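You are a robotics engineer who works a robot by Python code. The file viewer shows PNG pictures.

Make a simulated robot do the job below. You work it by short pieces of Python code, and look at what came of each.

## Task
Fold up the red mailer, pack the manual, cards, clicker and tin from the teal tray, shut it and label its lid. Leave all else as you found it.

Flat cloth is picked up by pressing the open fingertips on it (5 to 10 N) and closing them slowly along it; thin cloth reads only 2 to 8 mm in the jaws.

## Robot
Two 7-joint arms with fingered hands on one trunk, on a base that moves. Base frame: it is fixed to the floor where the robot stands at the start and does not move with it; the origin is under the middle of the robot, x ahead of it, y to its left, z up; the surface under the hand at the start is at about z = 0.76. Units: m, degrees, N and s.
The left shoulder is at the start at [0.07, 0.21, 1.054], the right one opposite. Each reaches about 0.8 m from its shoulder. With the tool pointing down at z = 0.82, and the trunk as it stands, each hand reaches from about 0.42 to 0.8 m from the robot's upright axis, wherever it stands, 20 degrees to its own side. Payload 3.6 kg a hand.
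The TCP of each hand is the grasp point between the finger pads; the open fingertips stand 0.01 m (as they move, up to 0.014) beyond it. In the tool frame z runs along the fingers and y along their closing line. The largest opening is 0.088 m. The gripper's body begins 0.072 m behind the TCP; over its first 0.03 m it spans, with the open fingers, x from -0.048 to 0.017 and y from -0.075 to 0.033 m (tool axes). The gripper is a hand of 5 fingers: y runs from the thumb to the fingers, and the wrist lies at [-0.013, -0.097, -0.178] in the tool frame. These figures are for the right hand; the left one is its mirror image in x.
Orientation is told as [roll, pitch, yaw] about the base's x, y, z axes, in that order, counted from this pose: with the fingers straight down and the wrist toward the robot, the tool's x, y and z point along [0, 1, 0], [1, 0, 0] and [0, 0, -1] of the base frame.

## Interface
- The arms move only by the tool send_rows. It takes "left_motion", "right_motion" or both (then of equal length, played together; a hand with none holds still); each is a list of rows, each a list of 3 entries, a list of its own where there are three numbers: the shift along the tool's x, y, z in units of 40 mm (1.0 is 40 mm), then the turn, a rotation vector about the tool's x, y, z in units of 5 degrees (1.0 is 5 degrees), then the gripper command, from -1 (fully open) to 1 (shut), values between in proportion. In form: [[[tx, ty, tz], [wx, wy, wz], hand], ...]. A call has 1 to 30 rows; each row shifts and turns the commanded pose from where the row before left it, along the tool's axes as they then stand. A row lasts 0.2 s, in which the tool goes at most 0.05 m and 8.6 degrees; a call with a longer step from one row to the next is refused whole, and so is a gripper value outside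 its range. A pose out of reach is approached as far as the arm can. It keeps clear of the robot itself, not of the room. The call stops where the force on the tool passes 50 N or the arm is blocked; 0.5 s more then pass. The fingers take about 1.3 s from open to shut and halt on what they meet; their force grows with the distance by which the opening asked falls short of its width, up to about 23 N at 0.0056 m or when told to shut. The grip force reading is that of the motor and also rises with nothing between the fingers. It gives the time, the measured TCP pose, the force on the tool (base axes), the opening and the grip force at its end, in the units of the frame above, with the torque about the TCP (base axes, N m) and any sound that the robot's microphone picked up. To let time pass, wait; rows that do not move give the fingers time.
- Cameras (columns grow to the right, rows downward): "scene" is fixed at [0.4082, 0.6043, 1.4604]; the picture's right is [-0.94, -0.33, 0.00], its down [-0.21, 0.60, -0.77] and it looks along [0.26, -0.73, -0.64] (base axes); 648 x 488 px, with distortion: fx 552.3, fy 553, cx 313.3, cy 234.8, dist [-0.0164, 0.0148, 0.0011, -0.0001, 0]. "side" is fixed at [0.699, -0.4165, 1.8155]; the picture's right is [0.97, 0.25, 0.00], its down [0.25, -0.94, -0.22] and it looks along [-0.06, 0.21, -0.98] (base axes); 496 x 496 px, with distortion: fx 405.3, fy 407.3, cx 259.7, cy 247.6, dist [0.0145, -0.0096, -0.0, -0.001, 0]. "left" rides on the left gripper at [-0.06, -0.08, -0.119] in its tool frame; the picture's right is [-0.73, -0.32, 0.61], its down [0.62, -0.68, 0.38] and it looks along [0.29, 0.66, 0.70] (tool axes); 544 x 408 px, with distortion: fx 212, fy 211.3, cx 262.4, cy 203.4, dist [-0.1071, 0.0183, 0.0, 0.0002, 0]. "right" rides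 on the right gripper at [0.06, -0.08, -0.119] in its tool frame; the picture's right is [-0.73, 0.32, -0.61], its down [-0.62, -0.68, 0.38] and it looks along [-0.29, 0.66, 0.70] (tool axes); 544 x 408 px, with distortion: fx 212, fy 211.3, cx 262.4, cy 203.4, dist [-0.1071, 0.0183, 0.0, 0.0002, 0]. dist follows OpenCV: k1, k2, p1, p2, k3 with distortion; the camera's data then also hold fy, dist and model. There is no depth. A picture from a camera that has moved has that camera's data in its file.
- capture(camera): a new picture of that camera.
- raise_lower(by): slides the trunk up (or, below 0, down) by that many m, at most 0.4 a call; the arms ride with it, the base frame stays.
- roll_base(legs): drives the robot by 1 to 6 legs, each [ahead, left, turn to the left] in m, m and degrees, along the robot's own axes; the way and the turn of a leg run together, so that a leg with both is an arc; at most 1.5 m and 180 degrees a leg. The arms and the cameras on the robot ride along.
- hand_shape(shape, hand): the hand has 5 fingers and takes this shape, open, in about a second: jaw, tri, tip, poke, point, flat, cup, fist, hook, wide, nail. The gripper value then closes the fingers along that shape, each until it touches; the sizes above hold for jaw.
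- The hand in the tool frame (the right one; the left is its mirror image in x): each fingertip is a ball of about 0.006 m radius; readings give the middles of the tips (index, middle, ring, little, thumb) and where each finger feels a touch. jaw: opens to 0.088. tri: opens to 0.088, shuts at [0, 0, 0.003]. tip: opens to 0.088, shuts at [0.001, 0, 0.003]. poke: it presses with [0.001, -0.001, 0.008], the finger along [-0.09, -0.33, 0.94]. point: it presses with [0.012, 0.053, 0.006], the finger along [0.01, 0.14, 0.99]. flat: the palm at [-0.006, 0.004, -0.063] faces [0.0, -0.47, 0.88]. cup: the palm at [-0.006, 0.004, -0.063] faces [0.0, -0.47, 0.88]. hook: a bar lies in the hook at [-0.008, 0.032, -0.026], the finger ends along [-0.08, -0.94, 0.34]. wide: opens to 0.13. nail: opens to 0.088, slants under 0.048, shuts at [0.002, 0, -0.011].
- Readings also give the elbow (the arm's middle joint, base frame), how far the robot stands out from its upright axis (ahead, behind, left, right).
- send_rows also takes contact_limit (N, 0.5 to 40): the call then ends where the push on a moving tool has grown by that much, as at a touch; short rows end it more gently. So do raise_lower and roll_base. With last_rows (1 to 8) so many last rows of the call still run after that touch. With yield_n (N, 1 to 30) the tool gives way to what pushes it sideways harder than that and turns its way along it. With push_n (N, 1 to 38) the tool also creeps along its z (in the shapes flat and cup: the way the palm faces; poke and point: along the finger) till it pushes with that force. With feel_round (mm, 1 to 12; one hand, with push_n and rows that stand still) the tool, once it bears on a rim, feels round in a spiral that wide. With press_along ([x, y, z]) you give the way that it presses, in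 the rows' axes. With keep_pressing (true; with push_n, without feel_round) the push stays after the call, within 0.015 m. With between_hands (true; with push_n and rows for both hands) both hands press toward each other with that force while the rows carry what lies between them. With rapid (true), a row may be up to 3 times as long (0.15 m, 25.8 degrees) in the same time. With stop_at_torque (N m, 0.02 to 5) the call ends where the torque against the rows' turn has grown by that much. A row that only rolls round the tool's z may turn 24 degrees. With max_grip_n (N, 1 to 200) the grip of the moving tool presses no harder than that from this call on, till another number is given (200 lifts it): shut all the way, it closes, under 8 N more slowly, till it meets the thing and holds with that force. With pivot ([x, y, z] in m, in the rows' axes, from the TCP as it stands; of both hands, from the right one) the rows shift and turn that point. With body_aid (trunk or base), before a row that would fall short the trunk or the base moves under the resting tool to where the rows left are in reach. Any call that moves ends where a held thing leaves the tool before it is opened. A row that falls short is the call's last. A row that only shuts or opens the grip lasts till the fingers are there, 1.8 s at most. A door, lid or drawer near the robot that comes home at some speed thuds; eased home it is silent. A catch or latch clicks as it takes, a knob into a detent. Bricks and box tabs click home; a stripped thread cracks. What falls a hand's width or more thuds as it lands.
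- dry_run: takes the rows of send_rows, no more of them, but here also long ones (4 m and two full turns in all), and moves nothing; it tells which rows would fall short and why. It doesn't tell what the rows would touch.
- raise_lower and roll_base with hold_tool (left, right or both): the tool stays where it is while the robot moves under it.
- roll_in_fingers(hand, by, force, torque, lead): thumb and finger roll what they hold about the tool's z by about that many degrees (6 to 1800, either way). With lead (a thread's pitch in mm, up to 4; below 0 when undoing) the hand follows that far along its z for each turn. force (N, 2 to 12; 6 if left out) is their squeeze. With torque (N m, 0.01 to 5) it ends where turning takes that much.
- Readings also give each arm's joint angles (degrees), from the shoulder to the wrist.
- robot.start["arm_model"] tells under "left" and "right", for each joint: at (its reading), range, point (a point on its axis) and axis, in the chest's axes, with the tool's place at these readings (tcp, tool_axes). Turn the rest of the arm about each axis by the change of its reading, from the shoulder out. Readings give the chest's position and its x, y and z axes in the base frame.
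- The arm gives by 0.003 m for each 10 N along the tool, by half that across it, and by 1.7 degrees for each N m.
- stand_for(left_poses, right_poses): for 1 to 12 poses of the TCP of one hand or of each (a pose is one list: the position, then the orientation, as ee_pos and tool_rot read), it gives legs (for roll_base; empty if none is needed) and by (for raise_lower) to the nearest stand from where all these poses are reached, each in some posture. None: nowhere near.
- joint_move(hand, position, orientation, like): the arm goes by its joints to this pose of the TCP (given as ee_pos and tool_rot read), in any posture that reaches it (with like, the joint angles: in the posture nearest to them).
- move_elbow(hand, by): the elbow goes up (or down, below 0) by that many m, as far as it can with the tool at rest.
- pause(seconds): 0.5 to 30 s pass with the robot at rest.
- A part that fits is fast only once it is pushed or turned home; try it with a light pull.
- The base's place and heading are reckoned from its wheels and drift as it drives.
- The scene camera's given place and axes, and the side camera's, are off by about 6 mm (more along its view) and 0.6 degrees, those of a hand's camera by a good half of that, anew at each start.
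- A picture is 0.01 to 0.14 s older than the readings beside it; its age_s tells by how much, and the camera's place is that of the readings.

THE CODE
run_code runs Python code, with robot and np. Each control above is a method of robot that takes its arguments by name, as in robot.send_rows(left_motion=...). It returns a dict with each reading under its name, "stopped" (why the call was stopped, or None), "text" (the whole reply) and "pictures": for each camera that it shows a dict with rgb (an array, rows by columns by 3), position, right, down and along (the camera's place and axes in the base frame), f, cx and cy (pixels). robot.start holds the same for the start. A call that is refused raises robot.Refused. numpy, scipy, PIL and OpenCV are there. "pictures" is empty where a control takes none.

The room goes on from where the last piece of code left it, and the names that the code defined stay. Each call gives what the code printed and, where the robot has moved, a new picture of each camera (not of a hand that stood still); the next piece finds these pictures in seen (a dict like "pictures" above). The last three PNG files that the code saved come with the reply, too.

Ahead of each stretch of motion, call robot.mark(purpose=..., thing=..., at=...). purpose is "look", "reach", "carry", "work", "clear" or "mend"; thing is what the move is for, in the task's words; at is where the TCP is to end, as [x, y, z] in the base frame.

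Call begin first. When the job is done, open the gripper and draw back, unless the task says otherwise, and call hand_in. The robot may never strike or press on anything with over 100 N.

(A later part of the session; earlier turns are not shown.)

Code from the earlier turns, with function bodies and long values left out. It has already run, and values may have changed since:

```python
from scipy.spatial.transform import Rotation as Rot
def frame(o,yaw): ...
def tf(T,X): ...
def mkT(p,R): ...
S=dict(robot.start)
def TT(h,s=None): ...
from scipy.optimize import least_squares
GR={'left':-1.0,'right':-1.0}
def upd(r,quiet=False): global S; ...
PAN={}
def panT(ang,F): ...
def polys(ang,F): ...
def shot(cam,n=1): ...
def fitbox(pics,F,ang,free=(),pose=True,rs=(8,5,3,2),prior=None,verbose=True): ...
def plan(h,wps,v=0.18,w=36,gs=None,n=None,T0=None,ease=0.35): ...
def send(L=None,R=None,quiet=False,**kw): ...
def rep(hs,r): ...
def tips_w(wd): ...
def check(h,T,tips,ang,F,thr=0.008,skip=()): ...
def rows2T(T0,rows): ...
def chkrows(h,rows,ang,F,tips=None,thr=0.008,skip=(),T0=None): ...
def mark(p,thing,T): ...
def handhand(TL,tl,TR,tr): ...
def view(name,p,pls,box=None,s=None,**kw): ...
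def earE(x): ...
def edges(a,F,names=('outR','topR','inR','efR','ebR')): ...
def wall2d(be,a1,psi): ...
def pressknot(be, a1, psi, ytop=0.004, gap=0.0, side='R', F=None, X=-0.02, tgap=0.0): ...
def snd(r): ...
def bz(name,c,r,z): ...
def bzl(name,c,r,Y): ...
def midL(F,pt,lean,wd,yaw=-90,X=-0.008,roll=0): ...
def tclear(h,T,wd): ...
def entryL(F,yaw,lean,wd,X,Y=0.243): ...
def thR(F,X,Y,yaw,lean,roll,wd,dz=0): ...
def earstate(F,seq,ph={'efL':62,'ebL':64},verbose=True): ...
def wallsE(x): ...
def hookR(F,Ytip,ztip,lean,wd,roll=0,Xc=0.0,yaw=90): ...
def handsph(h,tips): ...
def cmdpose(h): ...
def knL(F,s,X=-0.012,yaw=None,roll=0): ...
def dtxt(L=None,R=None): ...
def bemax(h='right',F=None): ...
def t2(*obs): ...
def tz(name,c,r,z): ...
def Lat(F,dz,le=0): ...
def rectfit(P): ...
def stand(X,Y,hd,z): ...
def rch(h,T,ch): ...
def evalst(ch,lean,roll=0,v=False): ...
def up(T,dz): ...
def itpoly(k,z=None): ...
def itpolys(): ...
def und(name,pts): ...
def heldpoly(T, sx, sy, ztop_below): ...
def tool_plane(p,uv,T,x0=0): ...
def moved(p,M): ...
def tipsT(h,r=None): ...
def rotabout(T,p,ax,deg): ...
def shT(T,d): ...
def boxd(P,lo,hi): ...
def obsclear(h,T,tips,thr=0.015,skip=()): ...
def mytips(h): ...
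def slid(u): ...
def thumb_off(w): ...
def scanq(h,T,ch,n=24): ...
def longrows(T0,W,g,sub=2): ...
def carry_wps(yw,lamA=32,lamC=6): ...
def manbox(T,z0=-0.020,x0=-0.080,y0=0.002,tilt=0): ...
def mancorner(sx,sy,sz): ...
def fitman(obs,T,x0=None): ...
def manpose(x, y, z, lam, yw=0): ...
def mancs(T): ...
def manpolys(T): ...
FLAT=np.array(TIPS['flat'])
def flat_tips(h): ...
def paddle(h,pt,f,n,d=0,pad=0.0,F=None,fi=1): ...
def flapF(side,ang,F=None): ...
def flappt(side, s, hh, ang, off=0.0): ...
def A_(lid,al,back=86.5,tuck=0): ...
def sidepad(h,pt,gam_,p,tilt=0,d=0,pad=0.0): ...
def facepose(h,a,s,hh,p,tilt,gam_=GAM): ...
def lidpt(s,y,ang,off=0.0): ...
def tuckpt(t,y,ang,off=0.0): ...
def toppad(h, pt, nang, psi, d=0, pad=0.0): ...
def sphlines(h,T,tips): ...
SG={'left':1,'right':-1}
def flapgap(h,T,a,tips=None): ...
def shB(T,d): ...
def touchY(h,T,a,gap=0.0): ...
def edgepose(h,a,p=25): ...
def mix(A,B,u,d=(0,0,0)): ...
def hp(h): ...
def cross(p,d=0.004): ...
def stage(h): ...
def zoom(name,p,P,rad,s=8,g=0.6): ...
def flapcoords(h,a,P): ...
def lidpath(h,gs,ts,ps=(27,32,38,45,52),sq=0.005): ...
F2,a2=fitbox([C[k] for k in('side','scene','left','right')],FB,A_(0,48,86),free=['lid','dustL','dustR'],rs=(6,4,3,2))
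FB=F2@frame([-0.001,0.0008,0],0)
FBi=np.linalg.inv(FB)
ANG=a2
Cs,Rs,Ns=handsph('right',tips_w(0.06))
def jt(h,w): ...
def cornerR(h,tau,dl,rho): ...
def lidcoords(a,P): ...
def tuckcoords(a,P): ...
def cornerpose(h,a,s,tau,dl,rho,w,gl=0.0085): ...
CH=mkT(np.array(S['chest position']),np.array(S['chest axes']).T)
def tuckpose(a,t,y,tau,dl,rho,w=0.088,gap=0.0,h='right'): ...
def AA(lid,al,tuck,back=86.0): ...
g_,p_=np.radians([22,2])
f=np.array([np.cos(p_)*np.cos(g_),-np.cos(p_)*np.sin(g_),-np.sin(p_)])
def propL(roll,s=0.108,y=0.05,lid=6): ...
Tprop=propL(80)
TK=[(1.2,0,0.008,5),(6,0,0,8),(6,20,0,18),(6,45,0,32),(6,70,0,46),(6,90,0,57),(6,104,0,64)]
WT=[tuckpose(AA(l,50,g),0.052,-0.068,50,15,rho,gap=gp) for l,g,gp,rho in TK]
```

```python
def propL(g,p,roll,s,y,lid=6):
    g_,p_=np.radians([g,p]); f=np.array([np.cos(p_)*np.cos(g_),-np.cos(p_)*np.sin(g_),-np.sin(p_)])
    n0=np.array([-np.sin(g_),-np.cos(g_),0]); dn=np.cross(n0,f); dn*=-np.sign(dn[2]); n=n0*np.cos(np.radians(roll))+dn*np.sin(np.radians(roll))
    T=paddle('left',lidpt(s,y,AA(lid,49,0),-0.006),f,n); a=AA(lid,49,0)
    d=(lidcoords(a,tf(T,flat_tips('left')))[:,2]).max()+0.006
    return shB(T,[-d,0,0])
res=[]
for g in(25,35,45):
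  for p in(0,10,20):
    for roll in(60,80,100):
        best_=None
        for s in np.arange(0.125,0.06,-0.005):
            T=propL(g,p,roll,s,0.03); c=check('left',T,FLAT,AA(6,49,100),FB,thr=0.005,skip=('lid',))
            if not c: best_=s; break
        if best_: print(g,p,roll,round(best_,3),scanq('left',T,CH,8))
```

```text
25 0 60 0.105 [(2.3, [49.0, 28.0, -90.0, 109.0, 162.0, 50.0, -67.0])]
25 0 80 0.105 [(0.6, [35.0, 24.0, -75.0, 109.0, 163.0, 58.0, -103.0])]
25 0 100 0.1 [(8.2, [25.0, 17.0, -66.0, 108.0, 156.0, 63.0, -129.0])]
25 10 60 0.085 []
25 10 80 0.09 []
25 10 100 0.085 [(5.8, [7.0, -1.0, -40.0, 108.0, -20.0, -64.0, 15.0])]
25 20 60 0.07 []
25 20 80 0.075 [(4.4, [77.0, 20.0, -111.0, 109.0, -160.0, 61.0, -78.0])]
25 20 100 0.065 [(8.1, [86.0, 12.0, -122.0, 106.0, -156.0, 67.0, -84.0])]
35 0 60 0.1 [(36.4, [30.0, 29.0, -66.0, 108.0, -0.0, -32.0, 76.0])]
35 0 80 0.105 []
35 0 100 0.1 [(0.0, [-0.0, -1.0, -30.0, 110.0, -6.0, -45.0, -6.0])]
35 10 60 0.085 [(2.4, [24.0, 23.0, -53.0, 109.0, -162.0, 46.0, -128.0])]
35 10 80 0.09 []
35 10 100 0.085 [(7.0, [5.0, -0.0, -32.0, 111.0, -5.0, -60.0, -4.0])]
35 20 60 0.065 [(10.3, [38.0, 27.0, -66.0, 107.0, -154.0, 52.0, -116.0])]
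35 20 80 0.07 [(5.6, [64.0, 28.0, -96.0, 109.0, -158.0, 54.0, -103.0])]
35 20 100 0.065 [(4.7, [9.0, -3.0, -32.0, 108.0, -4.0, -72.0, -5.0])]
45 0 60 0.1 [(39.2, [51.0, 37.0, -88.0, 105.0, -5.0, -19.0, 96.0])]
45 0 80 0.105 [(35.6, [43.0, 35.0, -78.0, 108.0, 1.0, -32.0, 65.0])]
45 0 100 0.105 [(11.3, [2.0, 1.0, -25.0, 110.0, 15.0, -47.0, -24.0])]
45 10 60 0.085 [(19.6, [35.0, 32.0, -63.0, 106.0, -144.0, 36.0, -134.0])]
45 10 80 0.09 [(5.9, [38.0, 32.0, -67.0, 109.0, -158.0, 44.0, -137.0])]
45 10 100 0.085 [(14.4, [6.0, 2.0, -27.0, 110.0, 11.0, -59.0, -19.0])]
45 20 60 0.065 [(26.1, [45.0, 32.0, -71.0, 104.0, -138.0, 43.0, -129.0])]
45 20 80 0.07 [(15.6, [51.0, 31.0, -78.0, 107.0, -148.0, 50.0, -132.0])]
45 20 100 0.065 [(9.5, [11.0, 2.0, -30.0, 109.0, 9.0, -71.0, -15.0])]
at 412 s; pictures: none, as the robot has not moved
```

```python
import io,contextlib
for g,p,roll,s,y in((45,0,60,0.1,0.03),(45,0,80,0.105,0.03),(50,0,70,0.105,0.015),(55,0,70,0.105,0.005),(55,3,80,0.10,0.005),(35,0,60,0.1,0.04)):
    T=propL(g,p,roll,s,y); 
    W=[mix(TT('left'),T,0.6,(-0.025,0,0.0)),T]
    L=plan('left',W,v=[0.15,0.06],w=36)
    print((g,p,roll,s,y),len(L),dtxt(L,None)[:150]); print('    ',check('left',T,FLAT,AA(6,49,100),FB,thr=0.012),[handhand(T,FLAT,w,tips_w(0.088)) for w in WT[-2:]])
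    chkrows('left',L[:-3],ANG,FB,tips=FLAT,thr=0.008)
```

```text
(45, 0, 60, 0.1, 0.03) 14 every row is in reach
     {'lid': ('ring', 0), 'tuck': ('palm', 7)} [(90, 'thumb', 'index'), (86, 'thumb', 'index')]
(45, 0, 80, 0.105, 0.03) 17 every row is in reach
     {'lid': ('ring', 0), 'tuck': ('palm', 6)} [(93, 'index', 'index'), (87, 'index', 'index')]
(50, 0, 70, 0.105, 0.015) 16 every row is in reach
     {'lid': ('little', 0), 'tuck': ('palm', 3)} [(81, 'index', 'index'), (74, 'index', 'index')]
(55, 0, 70, 0.105, 0.005) 16 every row is in reach
     {'lid': ('little', 0), 'tuck': ('palm', 3)} [(74, 'index', 'index'), (66, 'index', 'index')]
(55, 3, 80, 0.1, 0.005) 17 every row is in reach
     {'lid': ('little', 0), 'tuck': ('palm', 6)} [(78, 'index', 'index'), (70, 'index', 'index')]
(35, 0, 60, 0.1, 0.04) 14 every row is in reach
     {'lid': ('ring', 0), 'tuck': ('palm', 8)} [(88, 'thumb', 'index'), (83, 'thumb', 'index')]
at 412 s; pictures: scene, side
```

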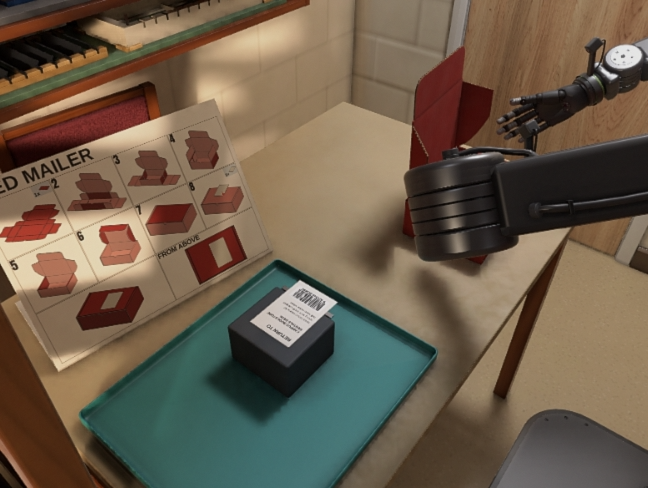

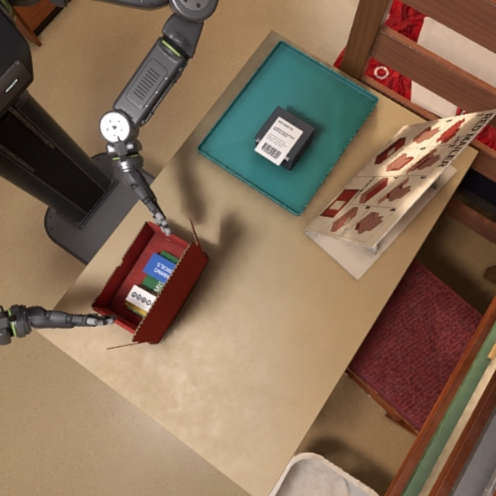

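```python
Tprop=propL(38,0,62,0.102,-0.018); 
print('prop',np.round(lidcoords(AA(6,49,0),tf(Tprop,flat_tips('left'))),3).tolist(),check('left',Tprop,FLAT,AA(6,49,102),FB,thr=0.012))
TK=[(1.2,0,0.008,5),(6,0,0,8),(6,20,0,18),(6,45,0,32),(6,70,0,46),(6,90,0,57),(6,104,0,64)]
WT=[tuckpose(AA(l,50,g),0.053,-0.030,50,12,rho,gap=gp) for l,g,gp,rho in TK]
for (l,g,gp,rho),T in zip(TK,WT):
    a=AA(l,50,g); print(g,np.round((FBi@T)[:3,3],3),np.round(tuckcoords(a,tf(T,jt('right',0.088))[:3]),3).tolist(),check('right',T,tips_w(0.088),a,FB,thr=0.012),handhand(Tprop,FLAT,T,tips_w(0.088)))
WL=[mix(TT('left'),Tprop,0.6,(-0.02,0,0.0)),Tprop]
via=WT[0]@mkT([0,0,-0.035],np.eye(3))
WR=[mix(TT('right'),via,0.6,(-0.03,-0.02,0.035)),shB(via,[0,0,0.012]),WT[0]]
R=plan('right',WR,v=[0.18,0.16,0.08],w=36); L=plan('left',WL,v=[0.15,0.06],w=36,n=len(R))
print(len(R),dtxt(L,R))
chkrows('left',L,ANG,FB,tips=FLAT,thr=0.008); chkrows('right',R,ANG,FB,tips=tips_w(0.088),thr=0.012)
print(min(handhand(a_,FLAT,b_,tips_w(0.088)) for a_,b_ in zip(rows2T(TT('left'),L),rows2T(TT('right'),R))))
Rall=plan('right',WR+WT[1:],n=30); print(dtxt(None,Rall))
```

```text
prop [[0.113, -0.025, -0.026], [0.102, -0.018, -0.009], [0.095, -0.0, -0.006], [0.088, 0.027, -0.011], [0.13, -0.024, -0.079]] {'lid': ('ring', 0), 'tuck': ('palm', 4)}
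0 [ 0.067 -0.036  0.292] [[0.062, -0.02, 0.016], [0.053, -0.03, 0.021], [0.047, -0.042, 0.024]] {'tuck': ('littleP', -1)} (74, 'thumb', 'thumb')
0 [ 0.041 -0.036  0.291] [[0.062, -0.02, 0.009], [0.053, -0.03, 0.013], [0.047, -0.042, 0.016]] {'tuck': ('littleP', -6)} (70, 'thumb', 'thumb')
20 [ 0.021 -0.036  0.282] [[0.063, -0.02, 0.009], [0.053, -0.03, 0.011], [0.046, -0.042, 0.013]] {'tuck': ('littleP', -4)} (58, 'thumb', 'thumb')
45 [ 0.002 -0.036  0.259] [[0.063, -0.02, 0.008], [0.053, -0.03, 0.009], [0.046, -0.042, 0.01]] {'tuck': ('littleP', -1)} (42, 'thumb', 'thumb')
70 [-0.007 -0.036  0.23 ] [[0.063, -0.02, 0.011], [0.053, -0.03, 0.009], [0.046, -0.042, 0.008]] {'tuck': ('ring', 0)} (36, 'thumb', 'thumb')
90 [-0.006 -0.036  0.206] [[0.063, -0.02, 0.013], [0.053, -0.03, 0.01], [0.046, -0.042, 0.009]] {'tuck': ('ring', 0)} (33, 'thumb', 'index')
104 [-0.001 -0.036  0.19 ] [[0.062, -0.02, 0.015], [0.053, -0.03, 0.011], [0.046, -0.042, 0.009]] {'tuck': ('ring', 0)} (20, 'thumb', 'index')
14 every row is in reach
  chk left 13 {'lid': ('ring', 8)}
  chk right 8 {'tuck': ('ring', -1)}
  chk right 12 {'tuck': ('littleP', 4)}
  chk right 13 {'tuck': ('littleP', -1)}
(74, 'thumb', 'thumb')
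every row is in reach
at 412 s; pictures: scene, side
```

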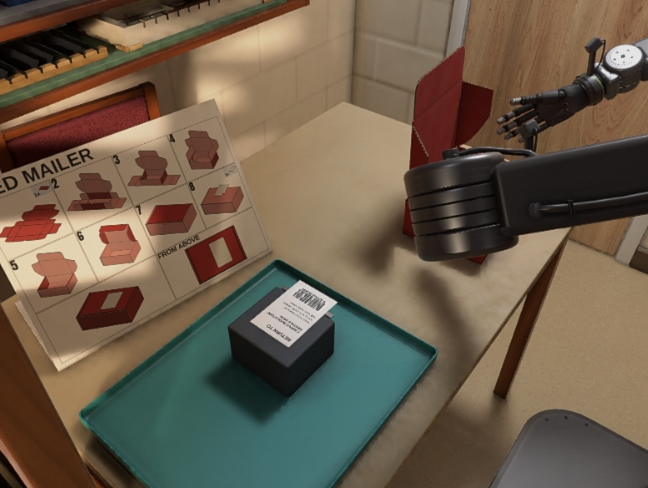

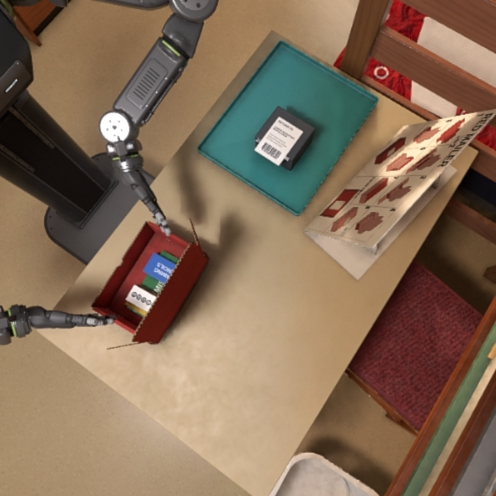

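```python
Tprop=propL(38,0,62,0.100,-0.014)
TK=[(1.2,0,0.008,4),(6,0,0,8),(6,20,0,18),(6,45,0,31),(6,70,0,44),(6,90,0,54),(6,104,0,60)]
WT=[tuckpose(AA(l,50,g),0.056,-0.030,64,6,rho,gap=gp) for l,g,gp,rho in TK]
for (l,g,gp,rho),T in zip(TK,WT):
    a=AA(l,50,g); print(g,np.round((FBi@T)[:3,3],3),np.round(tuckcoords(a,tf(T,jt('right',0.088))[:4]),3).tolist(),check('right',T,tips_w(0.088),a,FB,thr=0.012),handhand(Tprop,FLAT,T,tips_w(0.088)))
WL=[mix(TT('left'),Tprop,0.6,(-0.02,0,0.0)),Tprop]
via=WT[0]@mkT([0,0,-0.04],np.eye(3))
WR=[mix(TT('right'),via,0.6,(-0.035,-0.01,0.045)),shB(via,[-0.006,0,0.012]),WT[0]]
R=plan('right',WR,v=[0.18,0.15,0.08],w=36); L=plan('left',WL,v=[0.15,0.06],w=36,n=len(R))
print(len(R),dtxt(L,R))
chkrows('left',L,ANG,FB,tips=FLAT,thr=0.008); chkrows('right',R,ANG,FB,tips=tips_w(0.088),thr=0.012)
print(min(handhand(a_,FLAT,b_,tips_w(0.088)) for a_,b_ in zip(rows2T(TT('left'),L),rows2T(TT('right'),R))))
Rall=plan('right',WR+WT[1:],n=30); print(dtxt(None,Rall))
```

```text
0 [ 0.066 -0.028  0.294] [[0.063, -0.018, 0.016], [0.056, -0.03, 0.02], [0.053, -0.044, 0.021], [0.061, -0.063, 0.02]] {'tuck': ('little', 4)} (77, 'thumb', 'thumb')
0 [ 0.039 -0.028  0.292] [[0.063, -0.018, 0.009], [0.056, -0.03, 0.011], [0.053, -0.044, 0.013], [0.061, -0.063, 0.012]] {'tuck': ('little', -3)} (72, 'thumb', 'thumb')
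20 [ 0.019 -0.028  0.283] [[0.063, -0.018, 0.009], [0.056, -0.03, 0.01], [0.052, -0.044, 0.011], [0.061, -0.063, 0.012]] {'tuck': ('little', -1)} (60, 'thumb', 'thumb')
45 [-0.001 -0.028  0.26 ] [[0.063, -0.018, 0.008], [0.056, -0.03, 0.009], [0.052, -0.044, 0.009], [0.061, -0.063, 0.012]] {'tuck': ('index', 0)} (44, 'thumb', 'thumb')
70 [-0.01  -0.028  0.231] [[0.063, -0.018, 0.01], [0.056, -0.03, 0.009], [0.052, -0.044, 0.008], [0.06, -0.063, 0.013]] {'tuck': ('ring', 0)} (36, 'thumb', 'thumb')
90 [-0.01  -0.028  0.206] [[0.063, -0.018, 0.012], [0.056, -0.03, 0.009], [0.052, -0.044, 0.009], [0.059, -0.063, 0.014]] {'tuck': ('ring', 0)} (33, 'thumb', 'index')
104 [-0.006 -0.028  0.189] [[0.063, -0.018, 0.013], [0.056, -0.03, 0.01], [0.053, -0.044, 0.009], [0.059, -0.063, 0.015]] {'tuck': ('ring', 0)} (20, 'thumb', 'index')
15 every row is in reach
  chk left 14 {'lid': ('ring', 8)}
  chk right 13 {'tuck': ('little', 7)}
  chk right 14 {'tuck': ('little', 4)}
(77, 'thumb', 'thumb')
every row is in reach
at 412 s; pictures: scene, side
```

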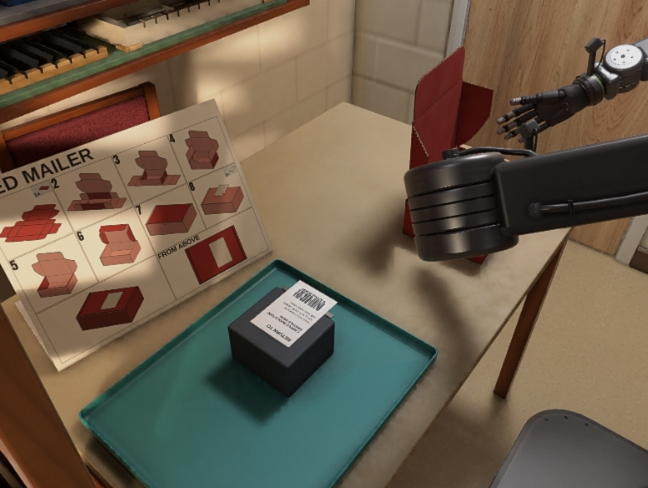

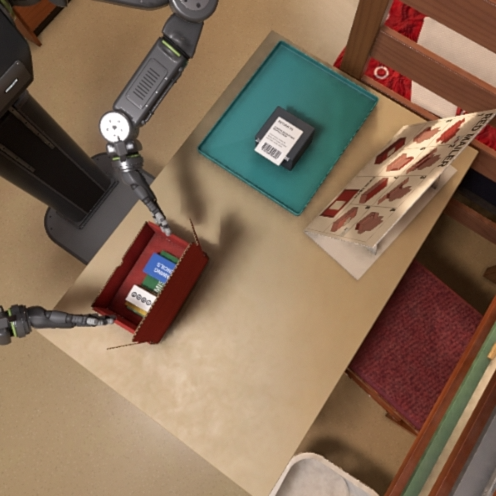

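```python
mark('reach','tuck flap of the red mailer',WT[0])
upd(robot.hand_shape(shape='jaw',hand='right'),True); GR['right']=-1
R=plan('right',WR,v=[0.18,0.15,0.08],w=36); L=plan('left',WL,v=[0.15,0.06],w=36,n=len(R))
ok=dtxt(L,R); assert ok.startswith('every'),ok
r=send(L,R)
C={k:shot(k,2) for k in('side','scene','left','right')}
view('a',C['side'],polys(ANG,FB)); view('b',C['scene'],polys(ANG,FB)); view('c',C['right'],polys(ANG,FB))
print(np.round(tuckcoords(ANG,hp('right')),3)); print(np.round(lidcoords(ANG,hp('left')),3))
```

```text
t 416.2 stopped None
   left_ee_pos: [0.4051, -0.3534, 0.8961]
   left_tool_rot: [-31.0, -24.4, -39.8]
   left_force: [-0.6, 0.9, -0.7]
   left_torque: [-0.02, 0.0, -0.01]
   left_width: 0.0001
   left_grasp_force: 0.0
   left_joint angles: [83.6, 15.2, -130.4, 103.0, 154.8, 46.6, -26.4]
   right_ee_pos: [0.4604, -0.4018, 1.0553]
   right_tool_rot: [25.4, -3.9, -9.6]
   right_force: [-1.0, -0.1, 0.7]
   right_torque: [-0.01, -0.01, 0.02]
   right_width: 0.0827
   right_grasp_force: 0.0
   right_touch: [-, -, -, [-0.0392, 0.0307, -0.0319], -]
   right_joint angles: [67.3, 55.0, -66.4, 111.4, 66.0, -53.2, 53.9]
   left joints allow a turn about the tool's z of: [320.0, -10.0]
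   right joints allow a turn about the tool's z of: [120.0, -100.0]
   stops so far: 1, the hardest at 53 N
[[ 0.062 -0.018  0.014]
 [ 0.054 -0.029  0.018]
 [ 0.05  -0.044  0.021]
 [ 0.059 -0.063  0.018]
 [ 0.049 -0.033 -0.084]]
[[ 0.109 -0.021 -0.035]
 [ 0.101 -0.014 -0.016]
 [ 0.092  0.004 -0.013]
 [ 0.084  0.03  -0.019]
 [ 0.12  -0.013 -0.079]]
at 416 s; pictures: scene, right, left, side, a.png, b.png, c.png
```

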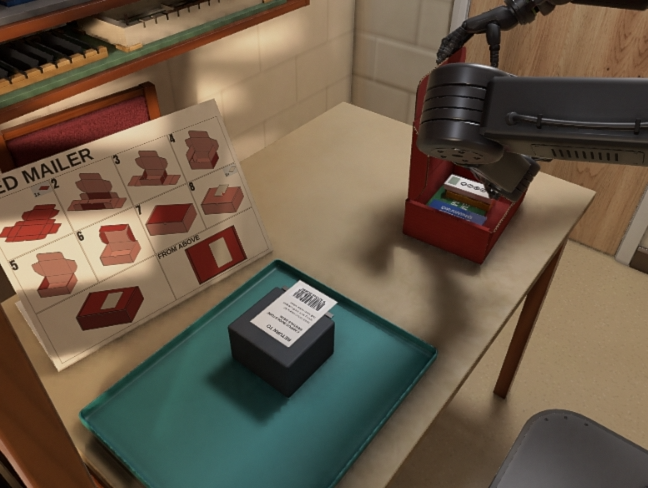

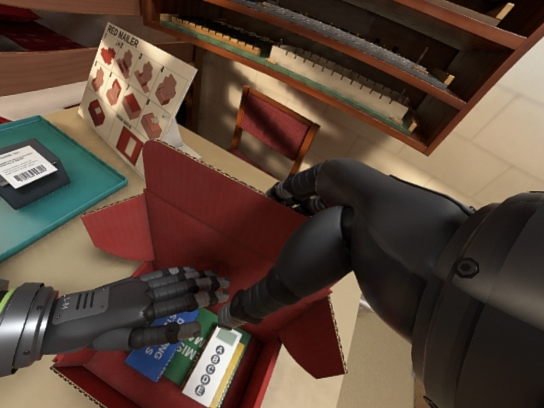

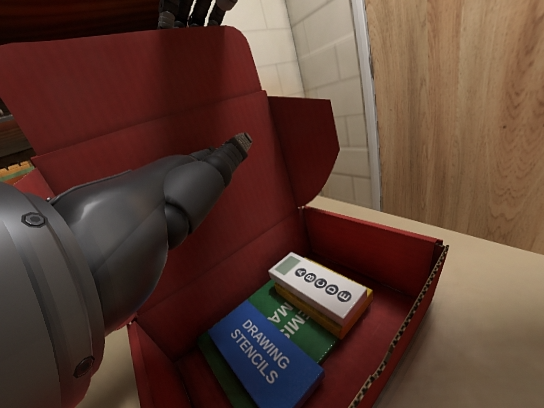

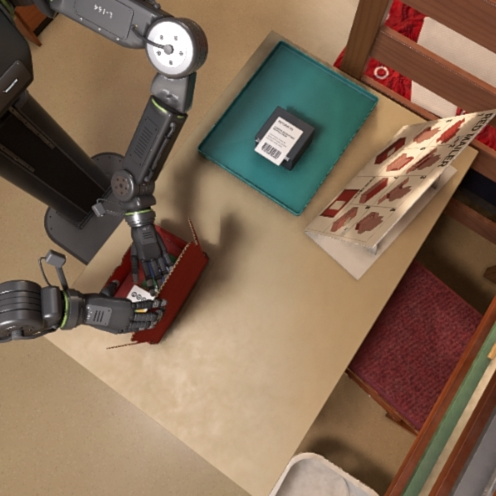

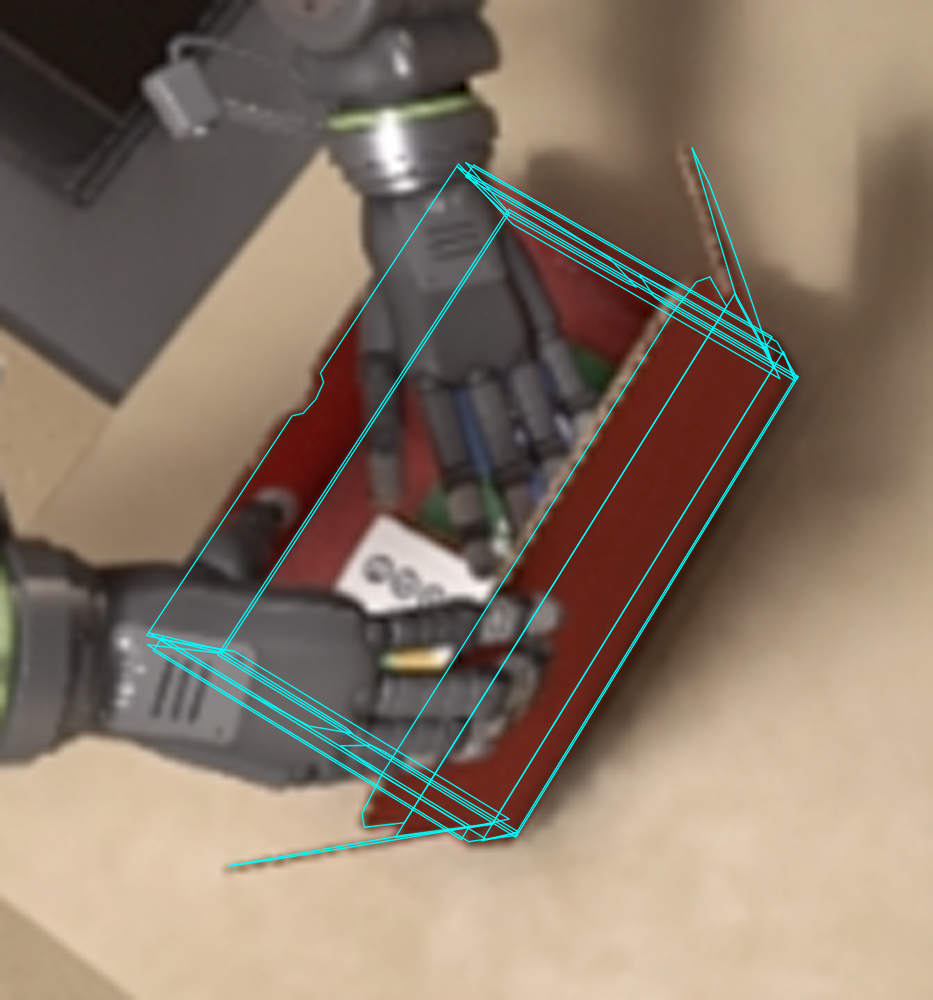

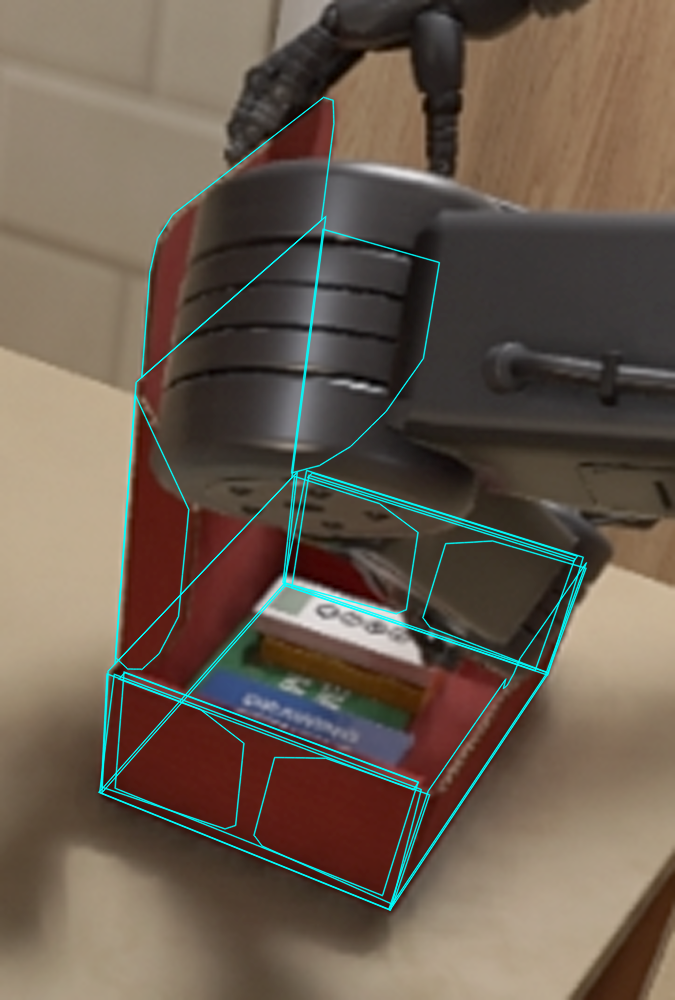

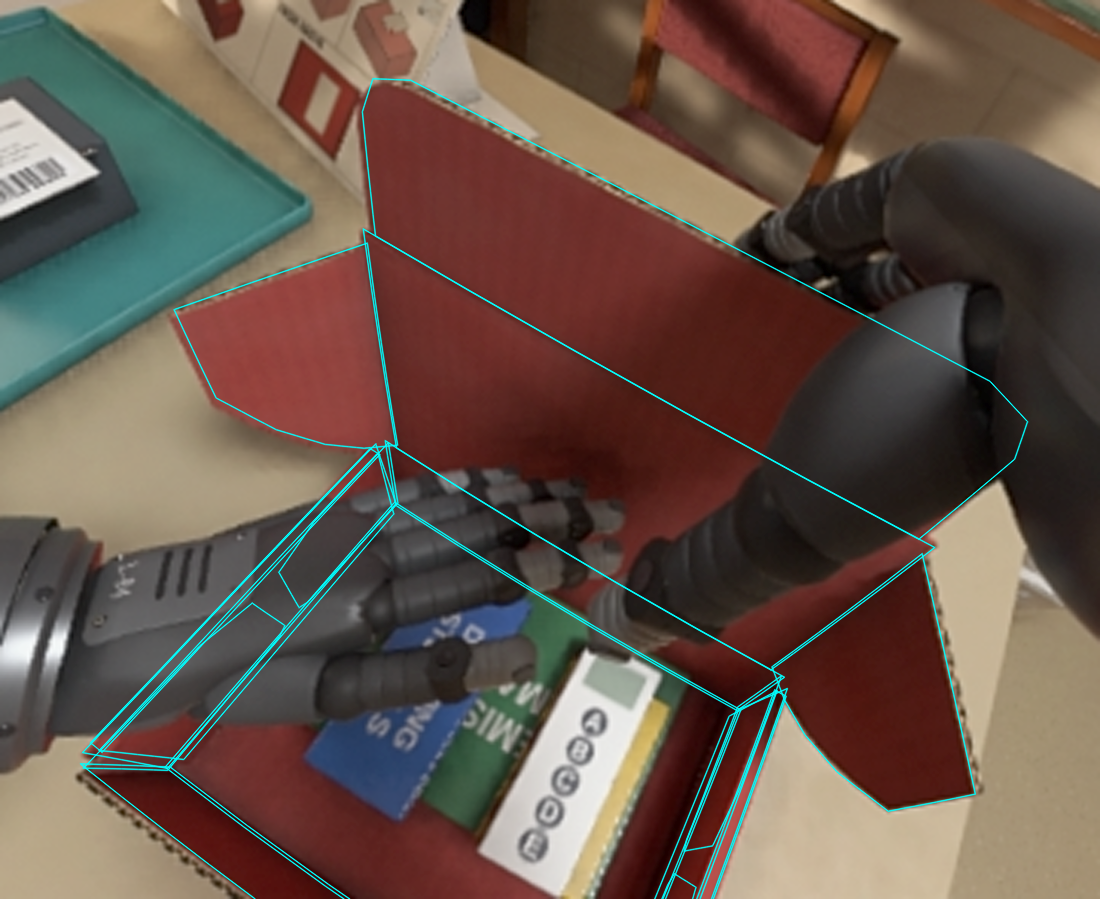

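```python
R=plan('right',WT[1:4],v=0.05,w=22); ok=dtxt(None,R); print(len(R),ok); assert ok.startswith('every')
mark('work','tuck flap of the red mailer',WT[3])
r=send(None,R); rep(['left'],r)
C={k:shot(k,2) for k in('side','scene','left','right')}
F2,a2=fitbox([C[k] for k in('side','scene','left','right')],FB,AA(7,49,40),free=['lid','tuck'],rs=(8,5,3,2))
print(np.round(FBi@F2,4))
view('a',C['side'],polys(a2,F2)); view('b',C['left'],polys(a2,F2)); view('c',C['right'],polys(a2,F2))
```

```text
10 every row is in reach
t 418.7 stopped None
   left_force: [-4.5, -0.4, -1.4]
   right_ee_pos: [0.3998, -0.3847, 1.0246]
   right_tool_rot: [22.1, -31.4, -8.5]
   right_force: [2.0, 1.0, 6.5]
   right_torque: [-0.19, -0.09, 0.03]
   right_width: 0.0801
   right_grasp_force: 0.2
   right_touch: [[0.0047, 0.0429, -0.0094], -, -, [-0.0379, 0.0333, -0.033], -]
   right_joint angles: [37.8, 67.3, -58.6, 133.3, 7.2, -35.0, 82.3]
   right joints allow a turn about the tool's z of: [50.0, -310.0]
   stops so far: 1, the hardest at 53 N
t 418.7 stopped None
   left_ee_pos: [0.4041, -0.3524, 0.8945]
   left_tool_rot: [-31.0, -24.6, -39.9]
   left_force: [-4.5, -0.4, -1.4]
   left_torque: [0.05, -0.05, -0.06]
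   left_width: 0.0001
   left_grasp_force: 0.0
   left_touch: [-, [0.0117, 0.0969, -0.0159], [0.0333, 0.0882, -0.0199], -, -]
   left_joint angles: [83.5, 15.1, -130.5, 102.8, 154.7, 46.3, -26.3]
   right_force: [2.0, 1.0, 6.5]
   right joints allow a turn about the tool's z of: [50.0, -310.0]
   stops so far: 1, the hardest at 53 N
fit n [208, 164, 146, 123] mad 0.63 pos [ 0.4256 -0.3596  0.7625] yaw -22.08 {'front': 87.2, 'back': 86.0, 'lid': 16.8, 'dustR': 49.0, 'ebR': 90.0, 'efR': 90.0, 'efL': 90.0, 'ebL': 90.0, 'outR': 88.4, 'topR': 90.0, 'inR': 90.0, 'outL': 89.0, 'topL': 90.0, 'inL': 90.0, 'dustL': 49.0, 'tuck': 24.6}
[[ 0.9937  0.1118  0.      0.019 ]
 [-0.1118  0.9937  0.      0.0027]
 [ 0.      0.      1.      0.    ]
 [ 0.      0.      0.      1.    ]]
at 420 s; pictures: scene, right, side, a.png, b.png, c.png
```

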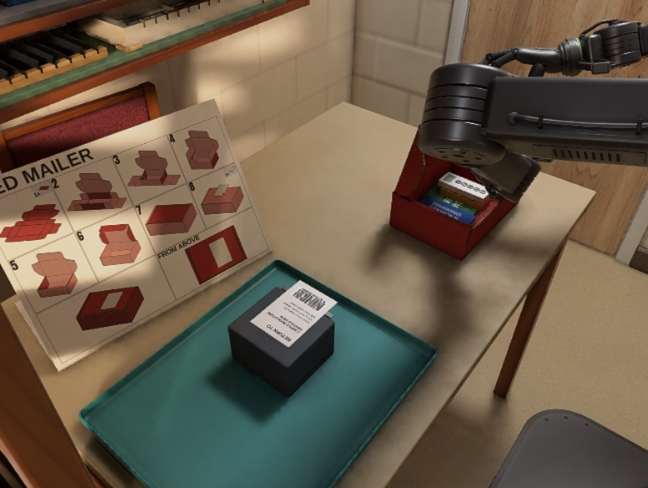

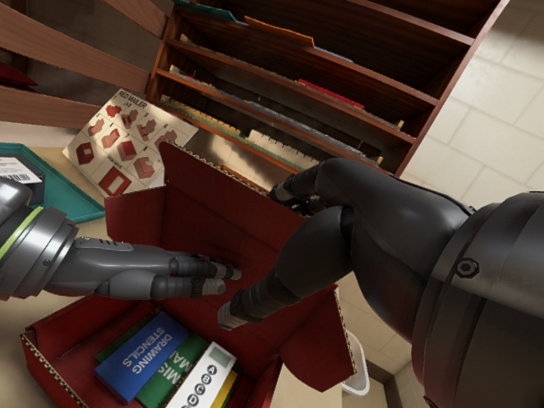

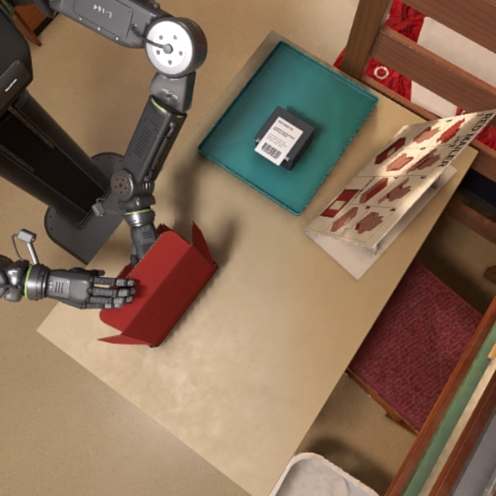

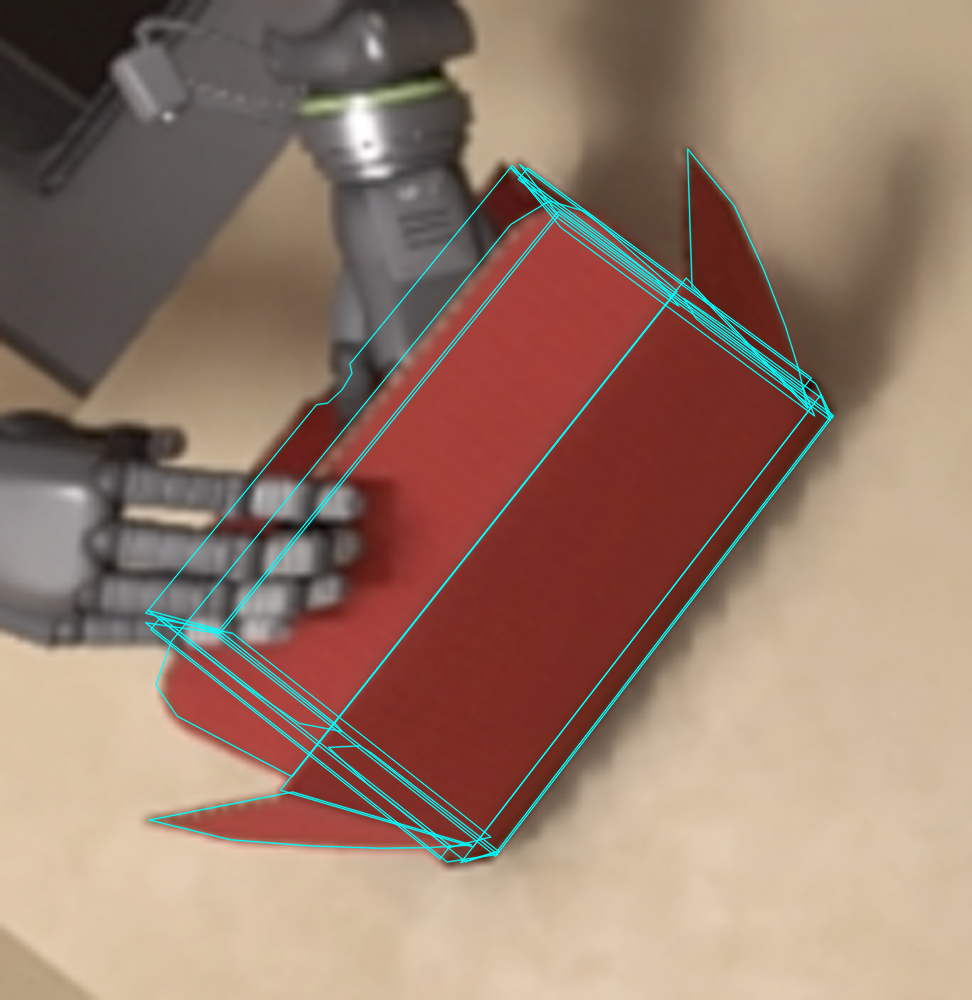

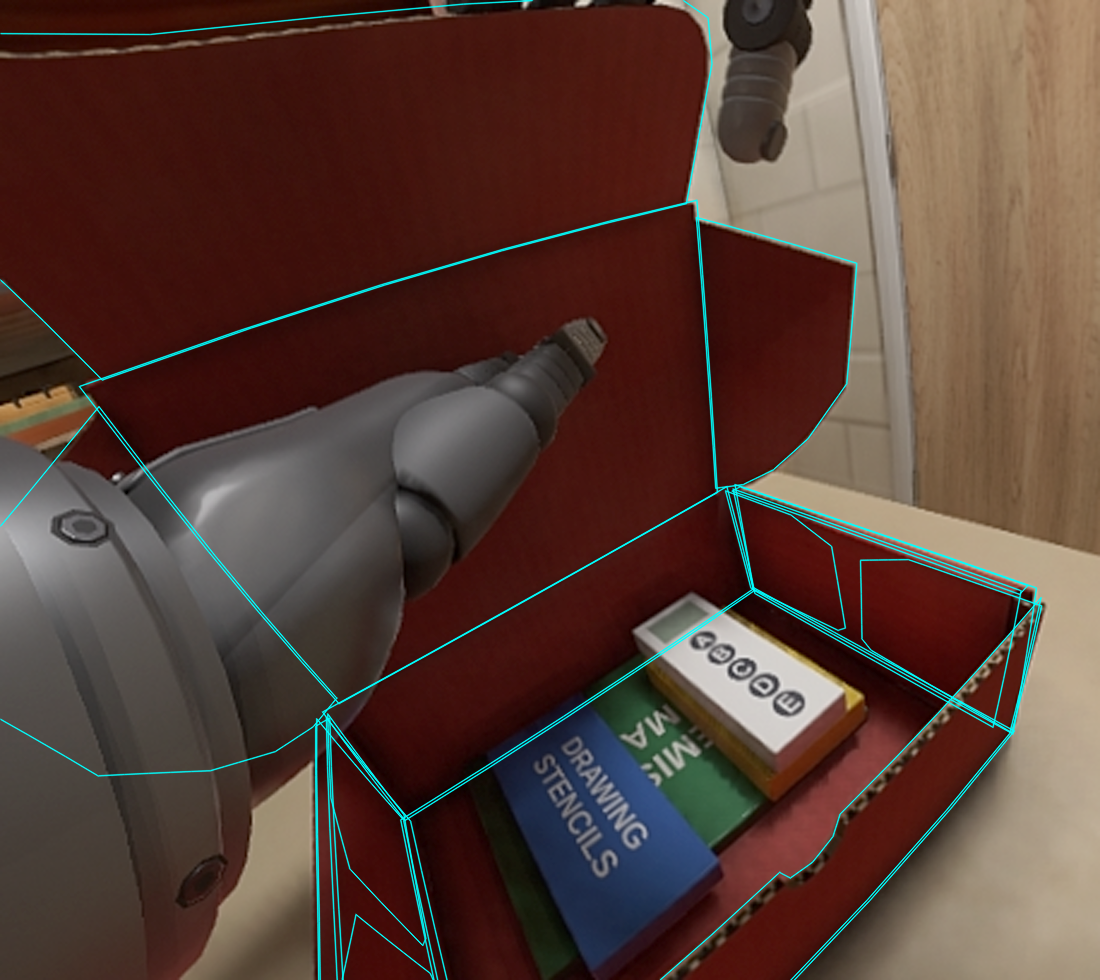

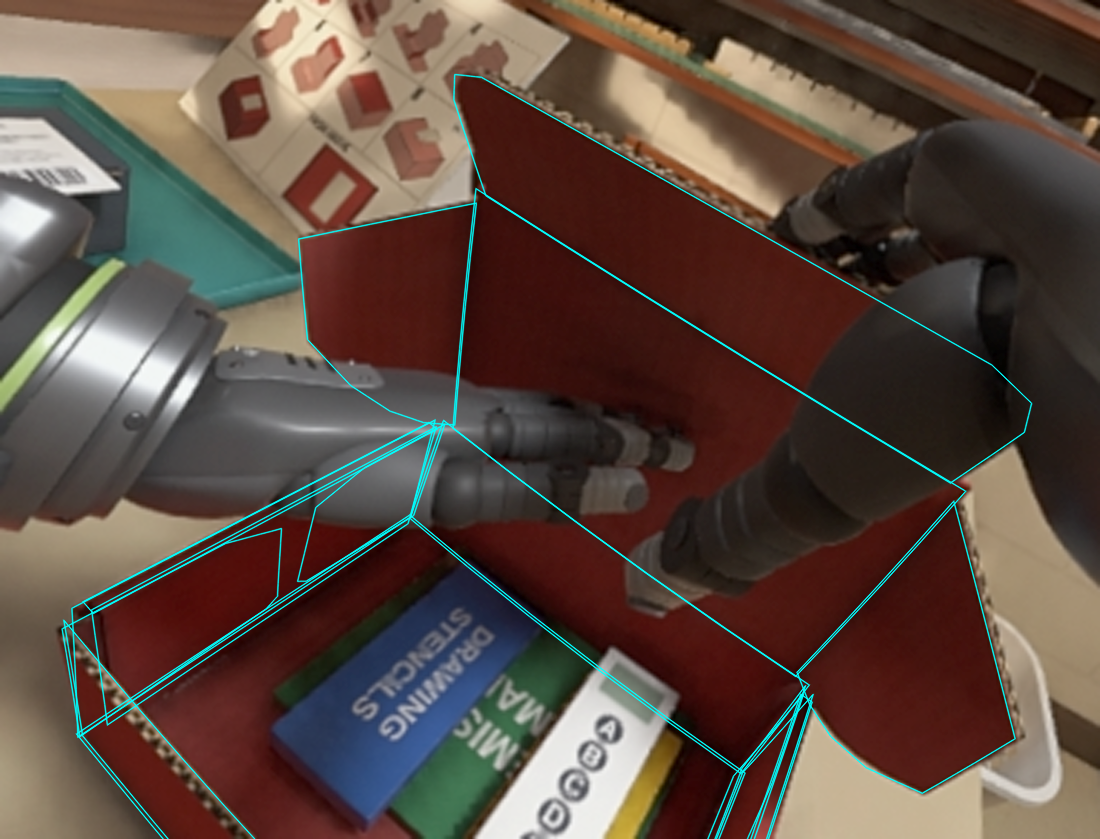

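```python
FB=F2; FBi=np.linalg.inv(FB); ANG=a2
T0=cmdpose('right')[0]
print(np.round(tuckcoords(ANG,hp('right')),3)); print(np.round(tuckcoords(ANG,tf(T0,jt('right',0.088))),3)); print(np.round(FBi@T0,3)); print(np.round(lidcoords(ANG,hp('left')),3))
TK=[(16.5,48,39),(15,68,48),(11.5,88,56),(8,106,62)]
for dl in(0,):
  WT=[tuckpose(AA(l,49,g),0.055,-0.036,64,dl,rho) for l,g,rho in TK]
  print(np.round(FBi@tuckpose(AA(17,49,30),0.055,-0.036,64,dl,31),3))
  for (l,g,rho),T in zip(TK,WT):
    a=AA(l,49,g); print(g,np.round((FBi@T)[:3,3],3),np.round(tuckcoords(a,tf(T,jt('right',0.088))[:4]),3).tolist(),check('right',T,tips_w(0.088),a,FB,thr=0.012),handhand(TT('left'),FLAT,T,tips_w(0.088)),check('left',TT('left'),FLAT,a,FB,thr=0.015))
R=plan('right',WT,v=0.05,w=22,T0=T0); print(len(R),dtxt(None,R))
```

```text
[[ 0.06  -0.017  0.014]
 [ 0.052 -0.028  0.015]
 [ 0.047 -0.043  0.019]
 [ 0.055 -0.061  0.021]
 [ 0.069 -0.042 -0.084]]
[[ 0.059 -0.019  0.011]
 [ 0.051 -0.03   0.014]
 [ 0.046 -0.044  0.016]
 [ 0.054 -0.063  0.019]
 [ 0.066 -0.043 -0.084]]
[[-0.408  0.83   0.381 -0.015]
 [ 0.855  0.2    0.479 -0.034]
 [ 0.321  0.521 -0.791  0.26 ]
 [ 0.     0.     0.     1.   ]]
[[ 0.117 -0.019 -0.022]
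 [ 0.105 -0.01  -0.007]
 [ 0.096  0.01  -0.007]
 [ 0.09   0.034 -0.019]
 [ 0.14  -0.015 -0.062]]
[[-0.226  0.857  0.463 -0.026]
 [ 0.899  0.     0.438 -0.029]
 [ 0.376  0.515 -0.77   0.258]
 [ 0.     0.     0.     1.   ]]
48 [-0.034 -0.029  0.241] [[0.062, -0.024, 0.011], [0.055, -0.036, 0.01], [0.052, -0.05, 0.009], [0.061, -0.069, 0.01]] {'tuck': ('ring', 0)} (38, 'thumb', 'thumb') {'lid': ('middle', 2)}
68 [-0.034 -0.029  0.22 ] [[0.062, -0.024, 0.013], [0.055, -0.036, 0.01], [0.052, -0.05, 0.009], [0.061, -0.069, 0.011]] {'tuck': ('ring', 0)} (35, 'thumb', 'thumb') {'lid': ('middle', 5)}
88 [-0.023 -0.029  0.202] [[0.061, -0.024, 0.014], [0.055, -0.036, 0.011], [0.052, -0.05, 0.009], [0.06, -0.069, 0.012]] {'tuck': ('ring', 0)} (33, 'thumb', 'index') {'lid': ('ring', 11)}
106 [-0.008 -0.029  0.186] [[0.06, -0.024, 0.016], [0.055, -0.036, 0.011], [0.053, -0.05, 0.009], [0.06, -0.069, 0.014]] {'tuck': ('ring', 0)} (24, 'thumb', 'index') {'tuck': ('indexP', 10)}
12 every row is in reach
at 423 s; pictures: scene, side
```

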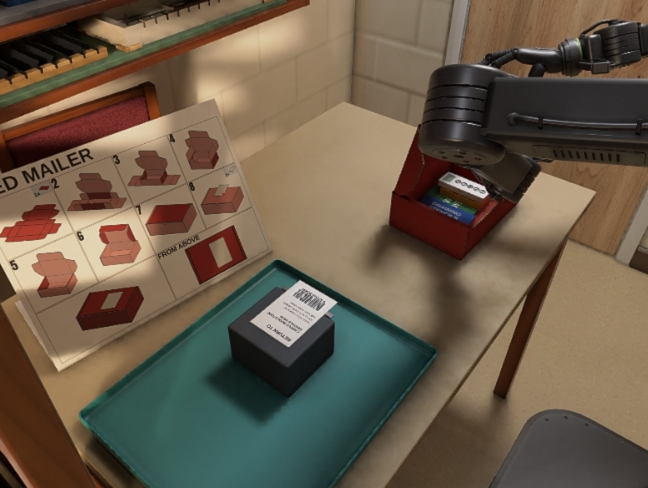

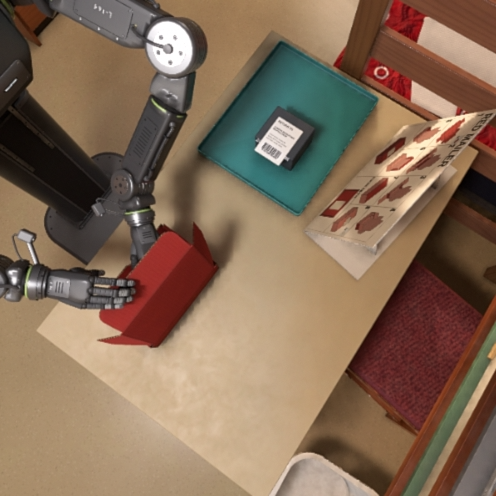

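```python
TK=[(16,48,39),(14.5,68,48),(11,88,56),(8,106,62)]
WT=[tuckpose(AA(l,49,g),0.053,-0.031,64,10,rho) for l,g,rho in TK]
for (l,g,rho),T in zip(TK,WT):
    a=AA(l,49,g); print(g,np.round((FBi@T)[:3,3],3),check('right',T,tips_w(0.088),a,FB,thr=0.012),handhand(TT('left'),FLAT,T,tips_w(0.088)))
R=plan('right',WT,v=0.045,w=22,T0=T0); ok=dtxt(None,R); print(len(R),ok); assert ok.startswith('every')
mark('work','tuck flap of the red mailer',WT[-1])
r=send(None,R); rep(['left'],r)
C={k:shot(k,2) for k in('side','scene','left','right')}
F2,a2=fitbox([C[k] for k in('side','scene','left','right')],FB,AA(9,49,98),free=['lid','tuck'],rs=(8,5,3,2))
print(np.round(FBi@F2,4))
view('a',C['side'],polys(a2,F2)); view('b',C['left'],polys(a2,F2)); view('c',C['right'],polys(a2,F2))
```

```text
48 [-0.031 -0.033  0.24 ] {'tuck': ('index', 0)} (42, 'thumb', 'thumb')
68 [-0.031 -0.033  0.219] {'tuck': ('middle', 0)} (40, 'thumb', 'thumb')
88 [-0.019 -0.033  0.2  ] {'tuck': ('ring', 0)} (32, 'thumb', 'index')
106 [-0.006 -0.033  0.185] {'tuck': ('ring', 0)} (23, 'thumb', 'index')
12 every row is in reach
t 428.0 stopped None
   left_force: [0.6, -1.1, 0.4]
   right_ee_pos: [0.4062, -0.3865, 0.9504]
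   right_tool_rot: [8.7, -60.1, -2.2]
   right_force: [-0.9, 0.7, 3.7]
   right_torque: [-0.03, -0.15, 0.0]
   right_width: 0.08
   right_grasp_force: 0.1
   right_touch: [[0.0038, 0.0386, 0.007], -, -, -, -]
   right_joint angles: [5.4, 50.2, -45.6, 115.4, -86.6, -29.0, 128.8]
   right joints allow a turn about the tool's z of: [110.0, -120.0]
   stops so far: 1, the hardest at 53 N
t 428.0 stopped None
   left_ee_pos: [0.4059, -0.3525, 0.8968]
   left_tool_rot: [-31.0, -24.5, -39.6]
   left_force: [0.6, -1.1, 0.4]
   left_torque: [-0.01, 0.01, -0.02]
   left_width: 0.0001
   left_grasp_force: 0.1
   left_joint angles: [83.5, 15.2, -130.4, 102.8, 154.8, 46.4, -26.3]
   right_force: [-0.9, 0.7, 3.7]
   right joints allow a turn about the tool's z of: [110.0, -120.0]
   stops so far: 1, the hardest at 53 N
fit n [208, 172, 115, 34] mad 0.58 pos [ 0.4272 -0.3608  0.7625] yaw -22.86 {'front': 87.2, 'back': 86.0, 'lid': 12.7, 'dustR': 49.0, 'ebR': 90.0, 'efR': 90.0, 'efL': 90.0, 'ebL': 90.0, 'outR': 88.4, 'topR': 90.0, 'inR': 90.0, 'outL': 89.0, 'topL': 90.0, 'inL': 90.0, 'dustL': 49.0, 'tuck': 90.9}
[[ 0.9999  0.0136  0.      0.002 ]
 [-0.0136  0.9999  0.     -0.0005]
 [ 0.      0.      1.      0.    ]
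 [ 0.      0.      0.      1.    ]]
at 430 s; pictures: scene, right, side, a.png, b.png, c.png
```

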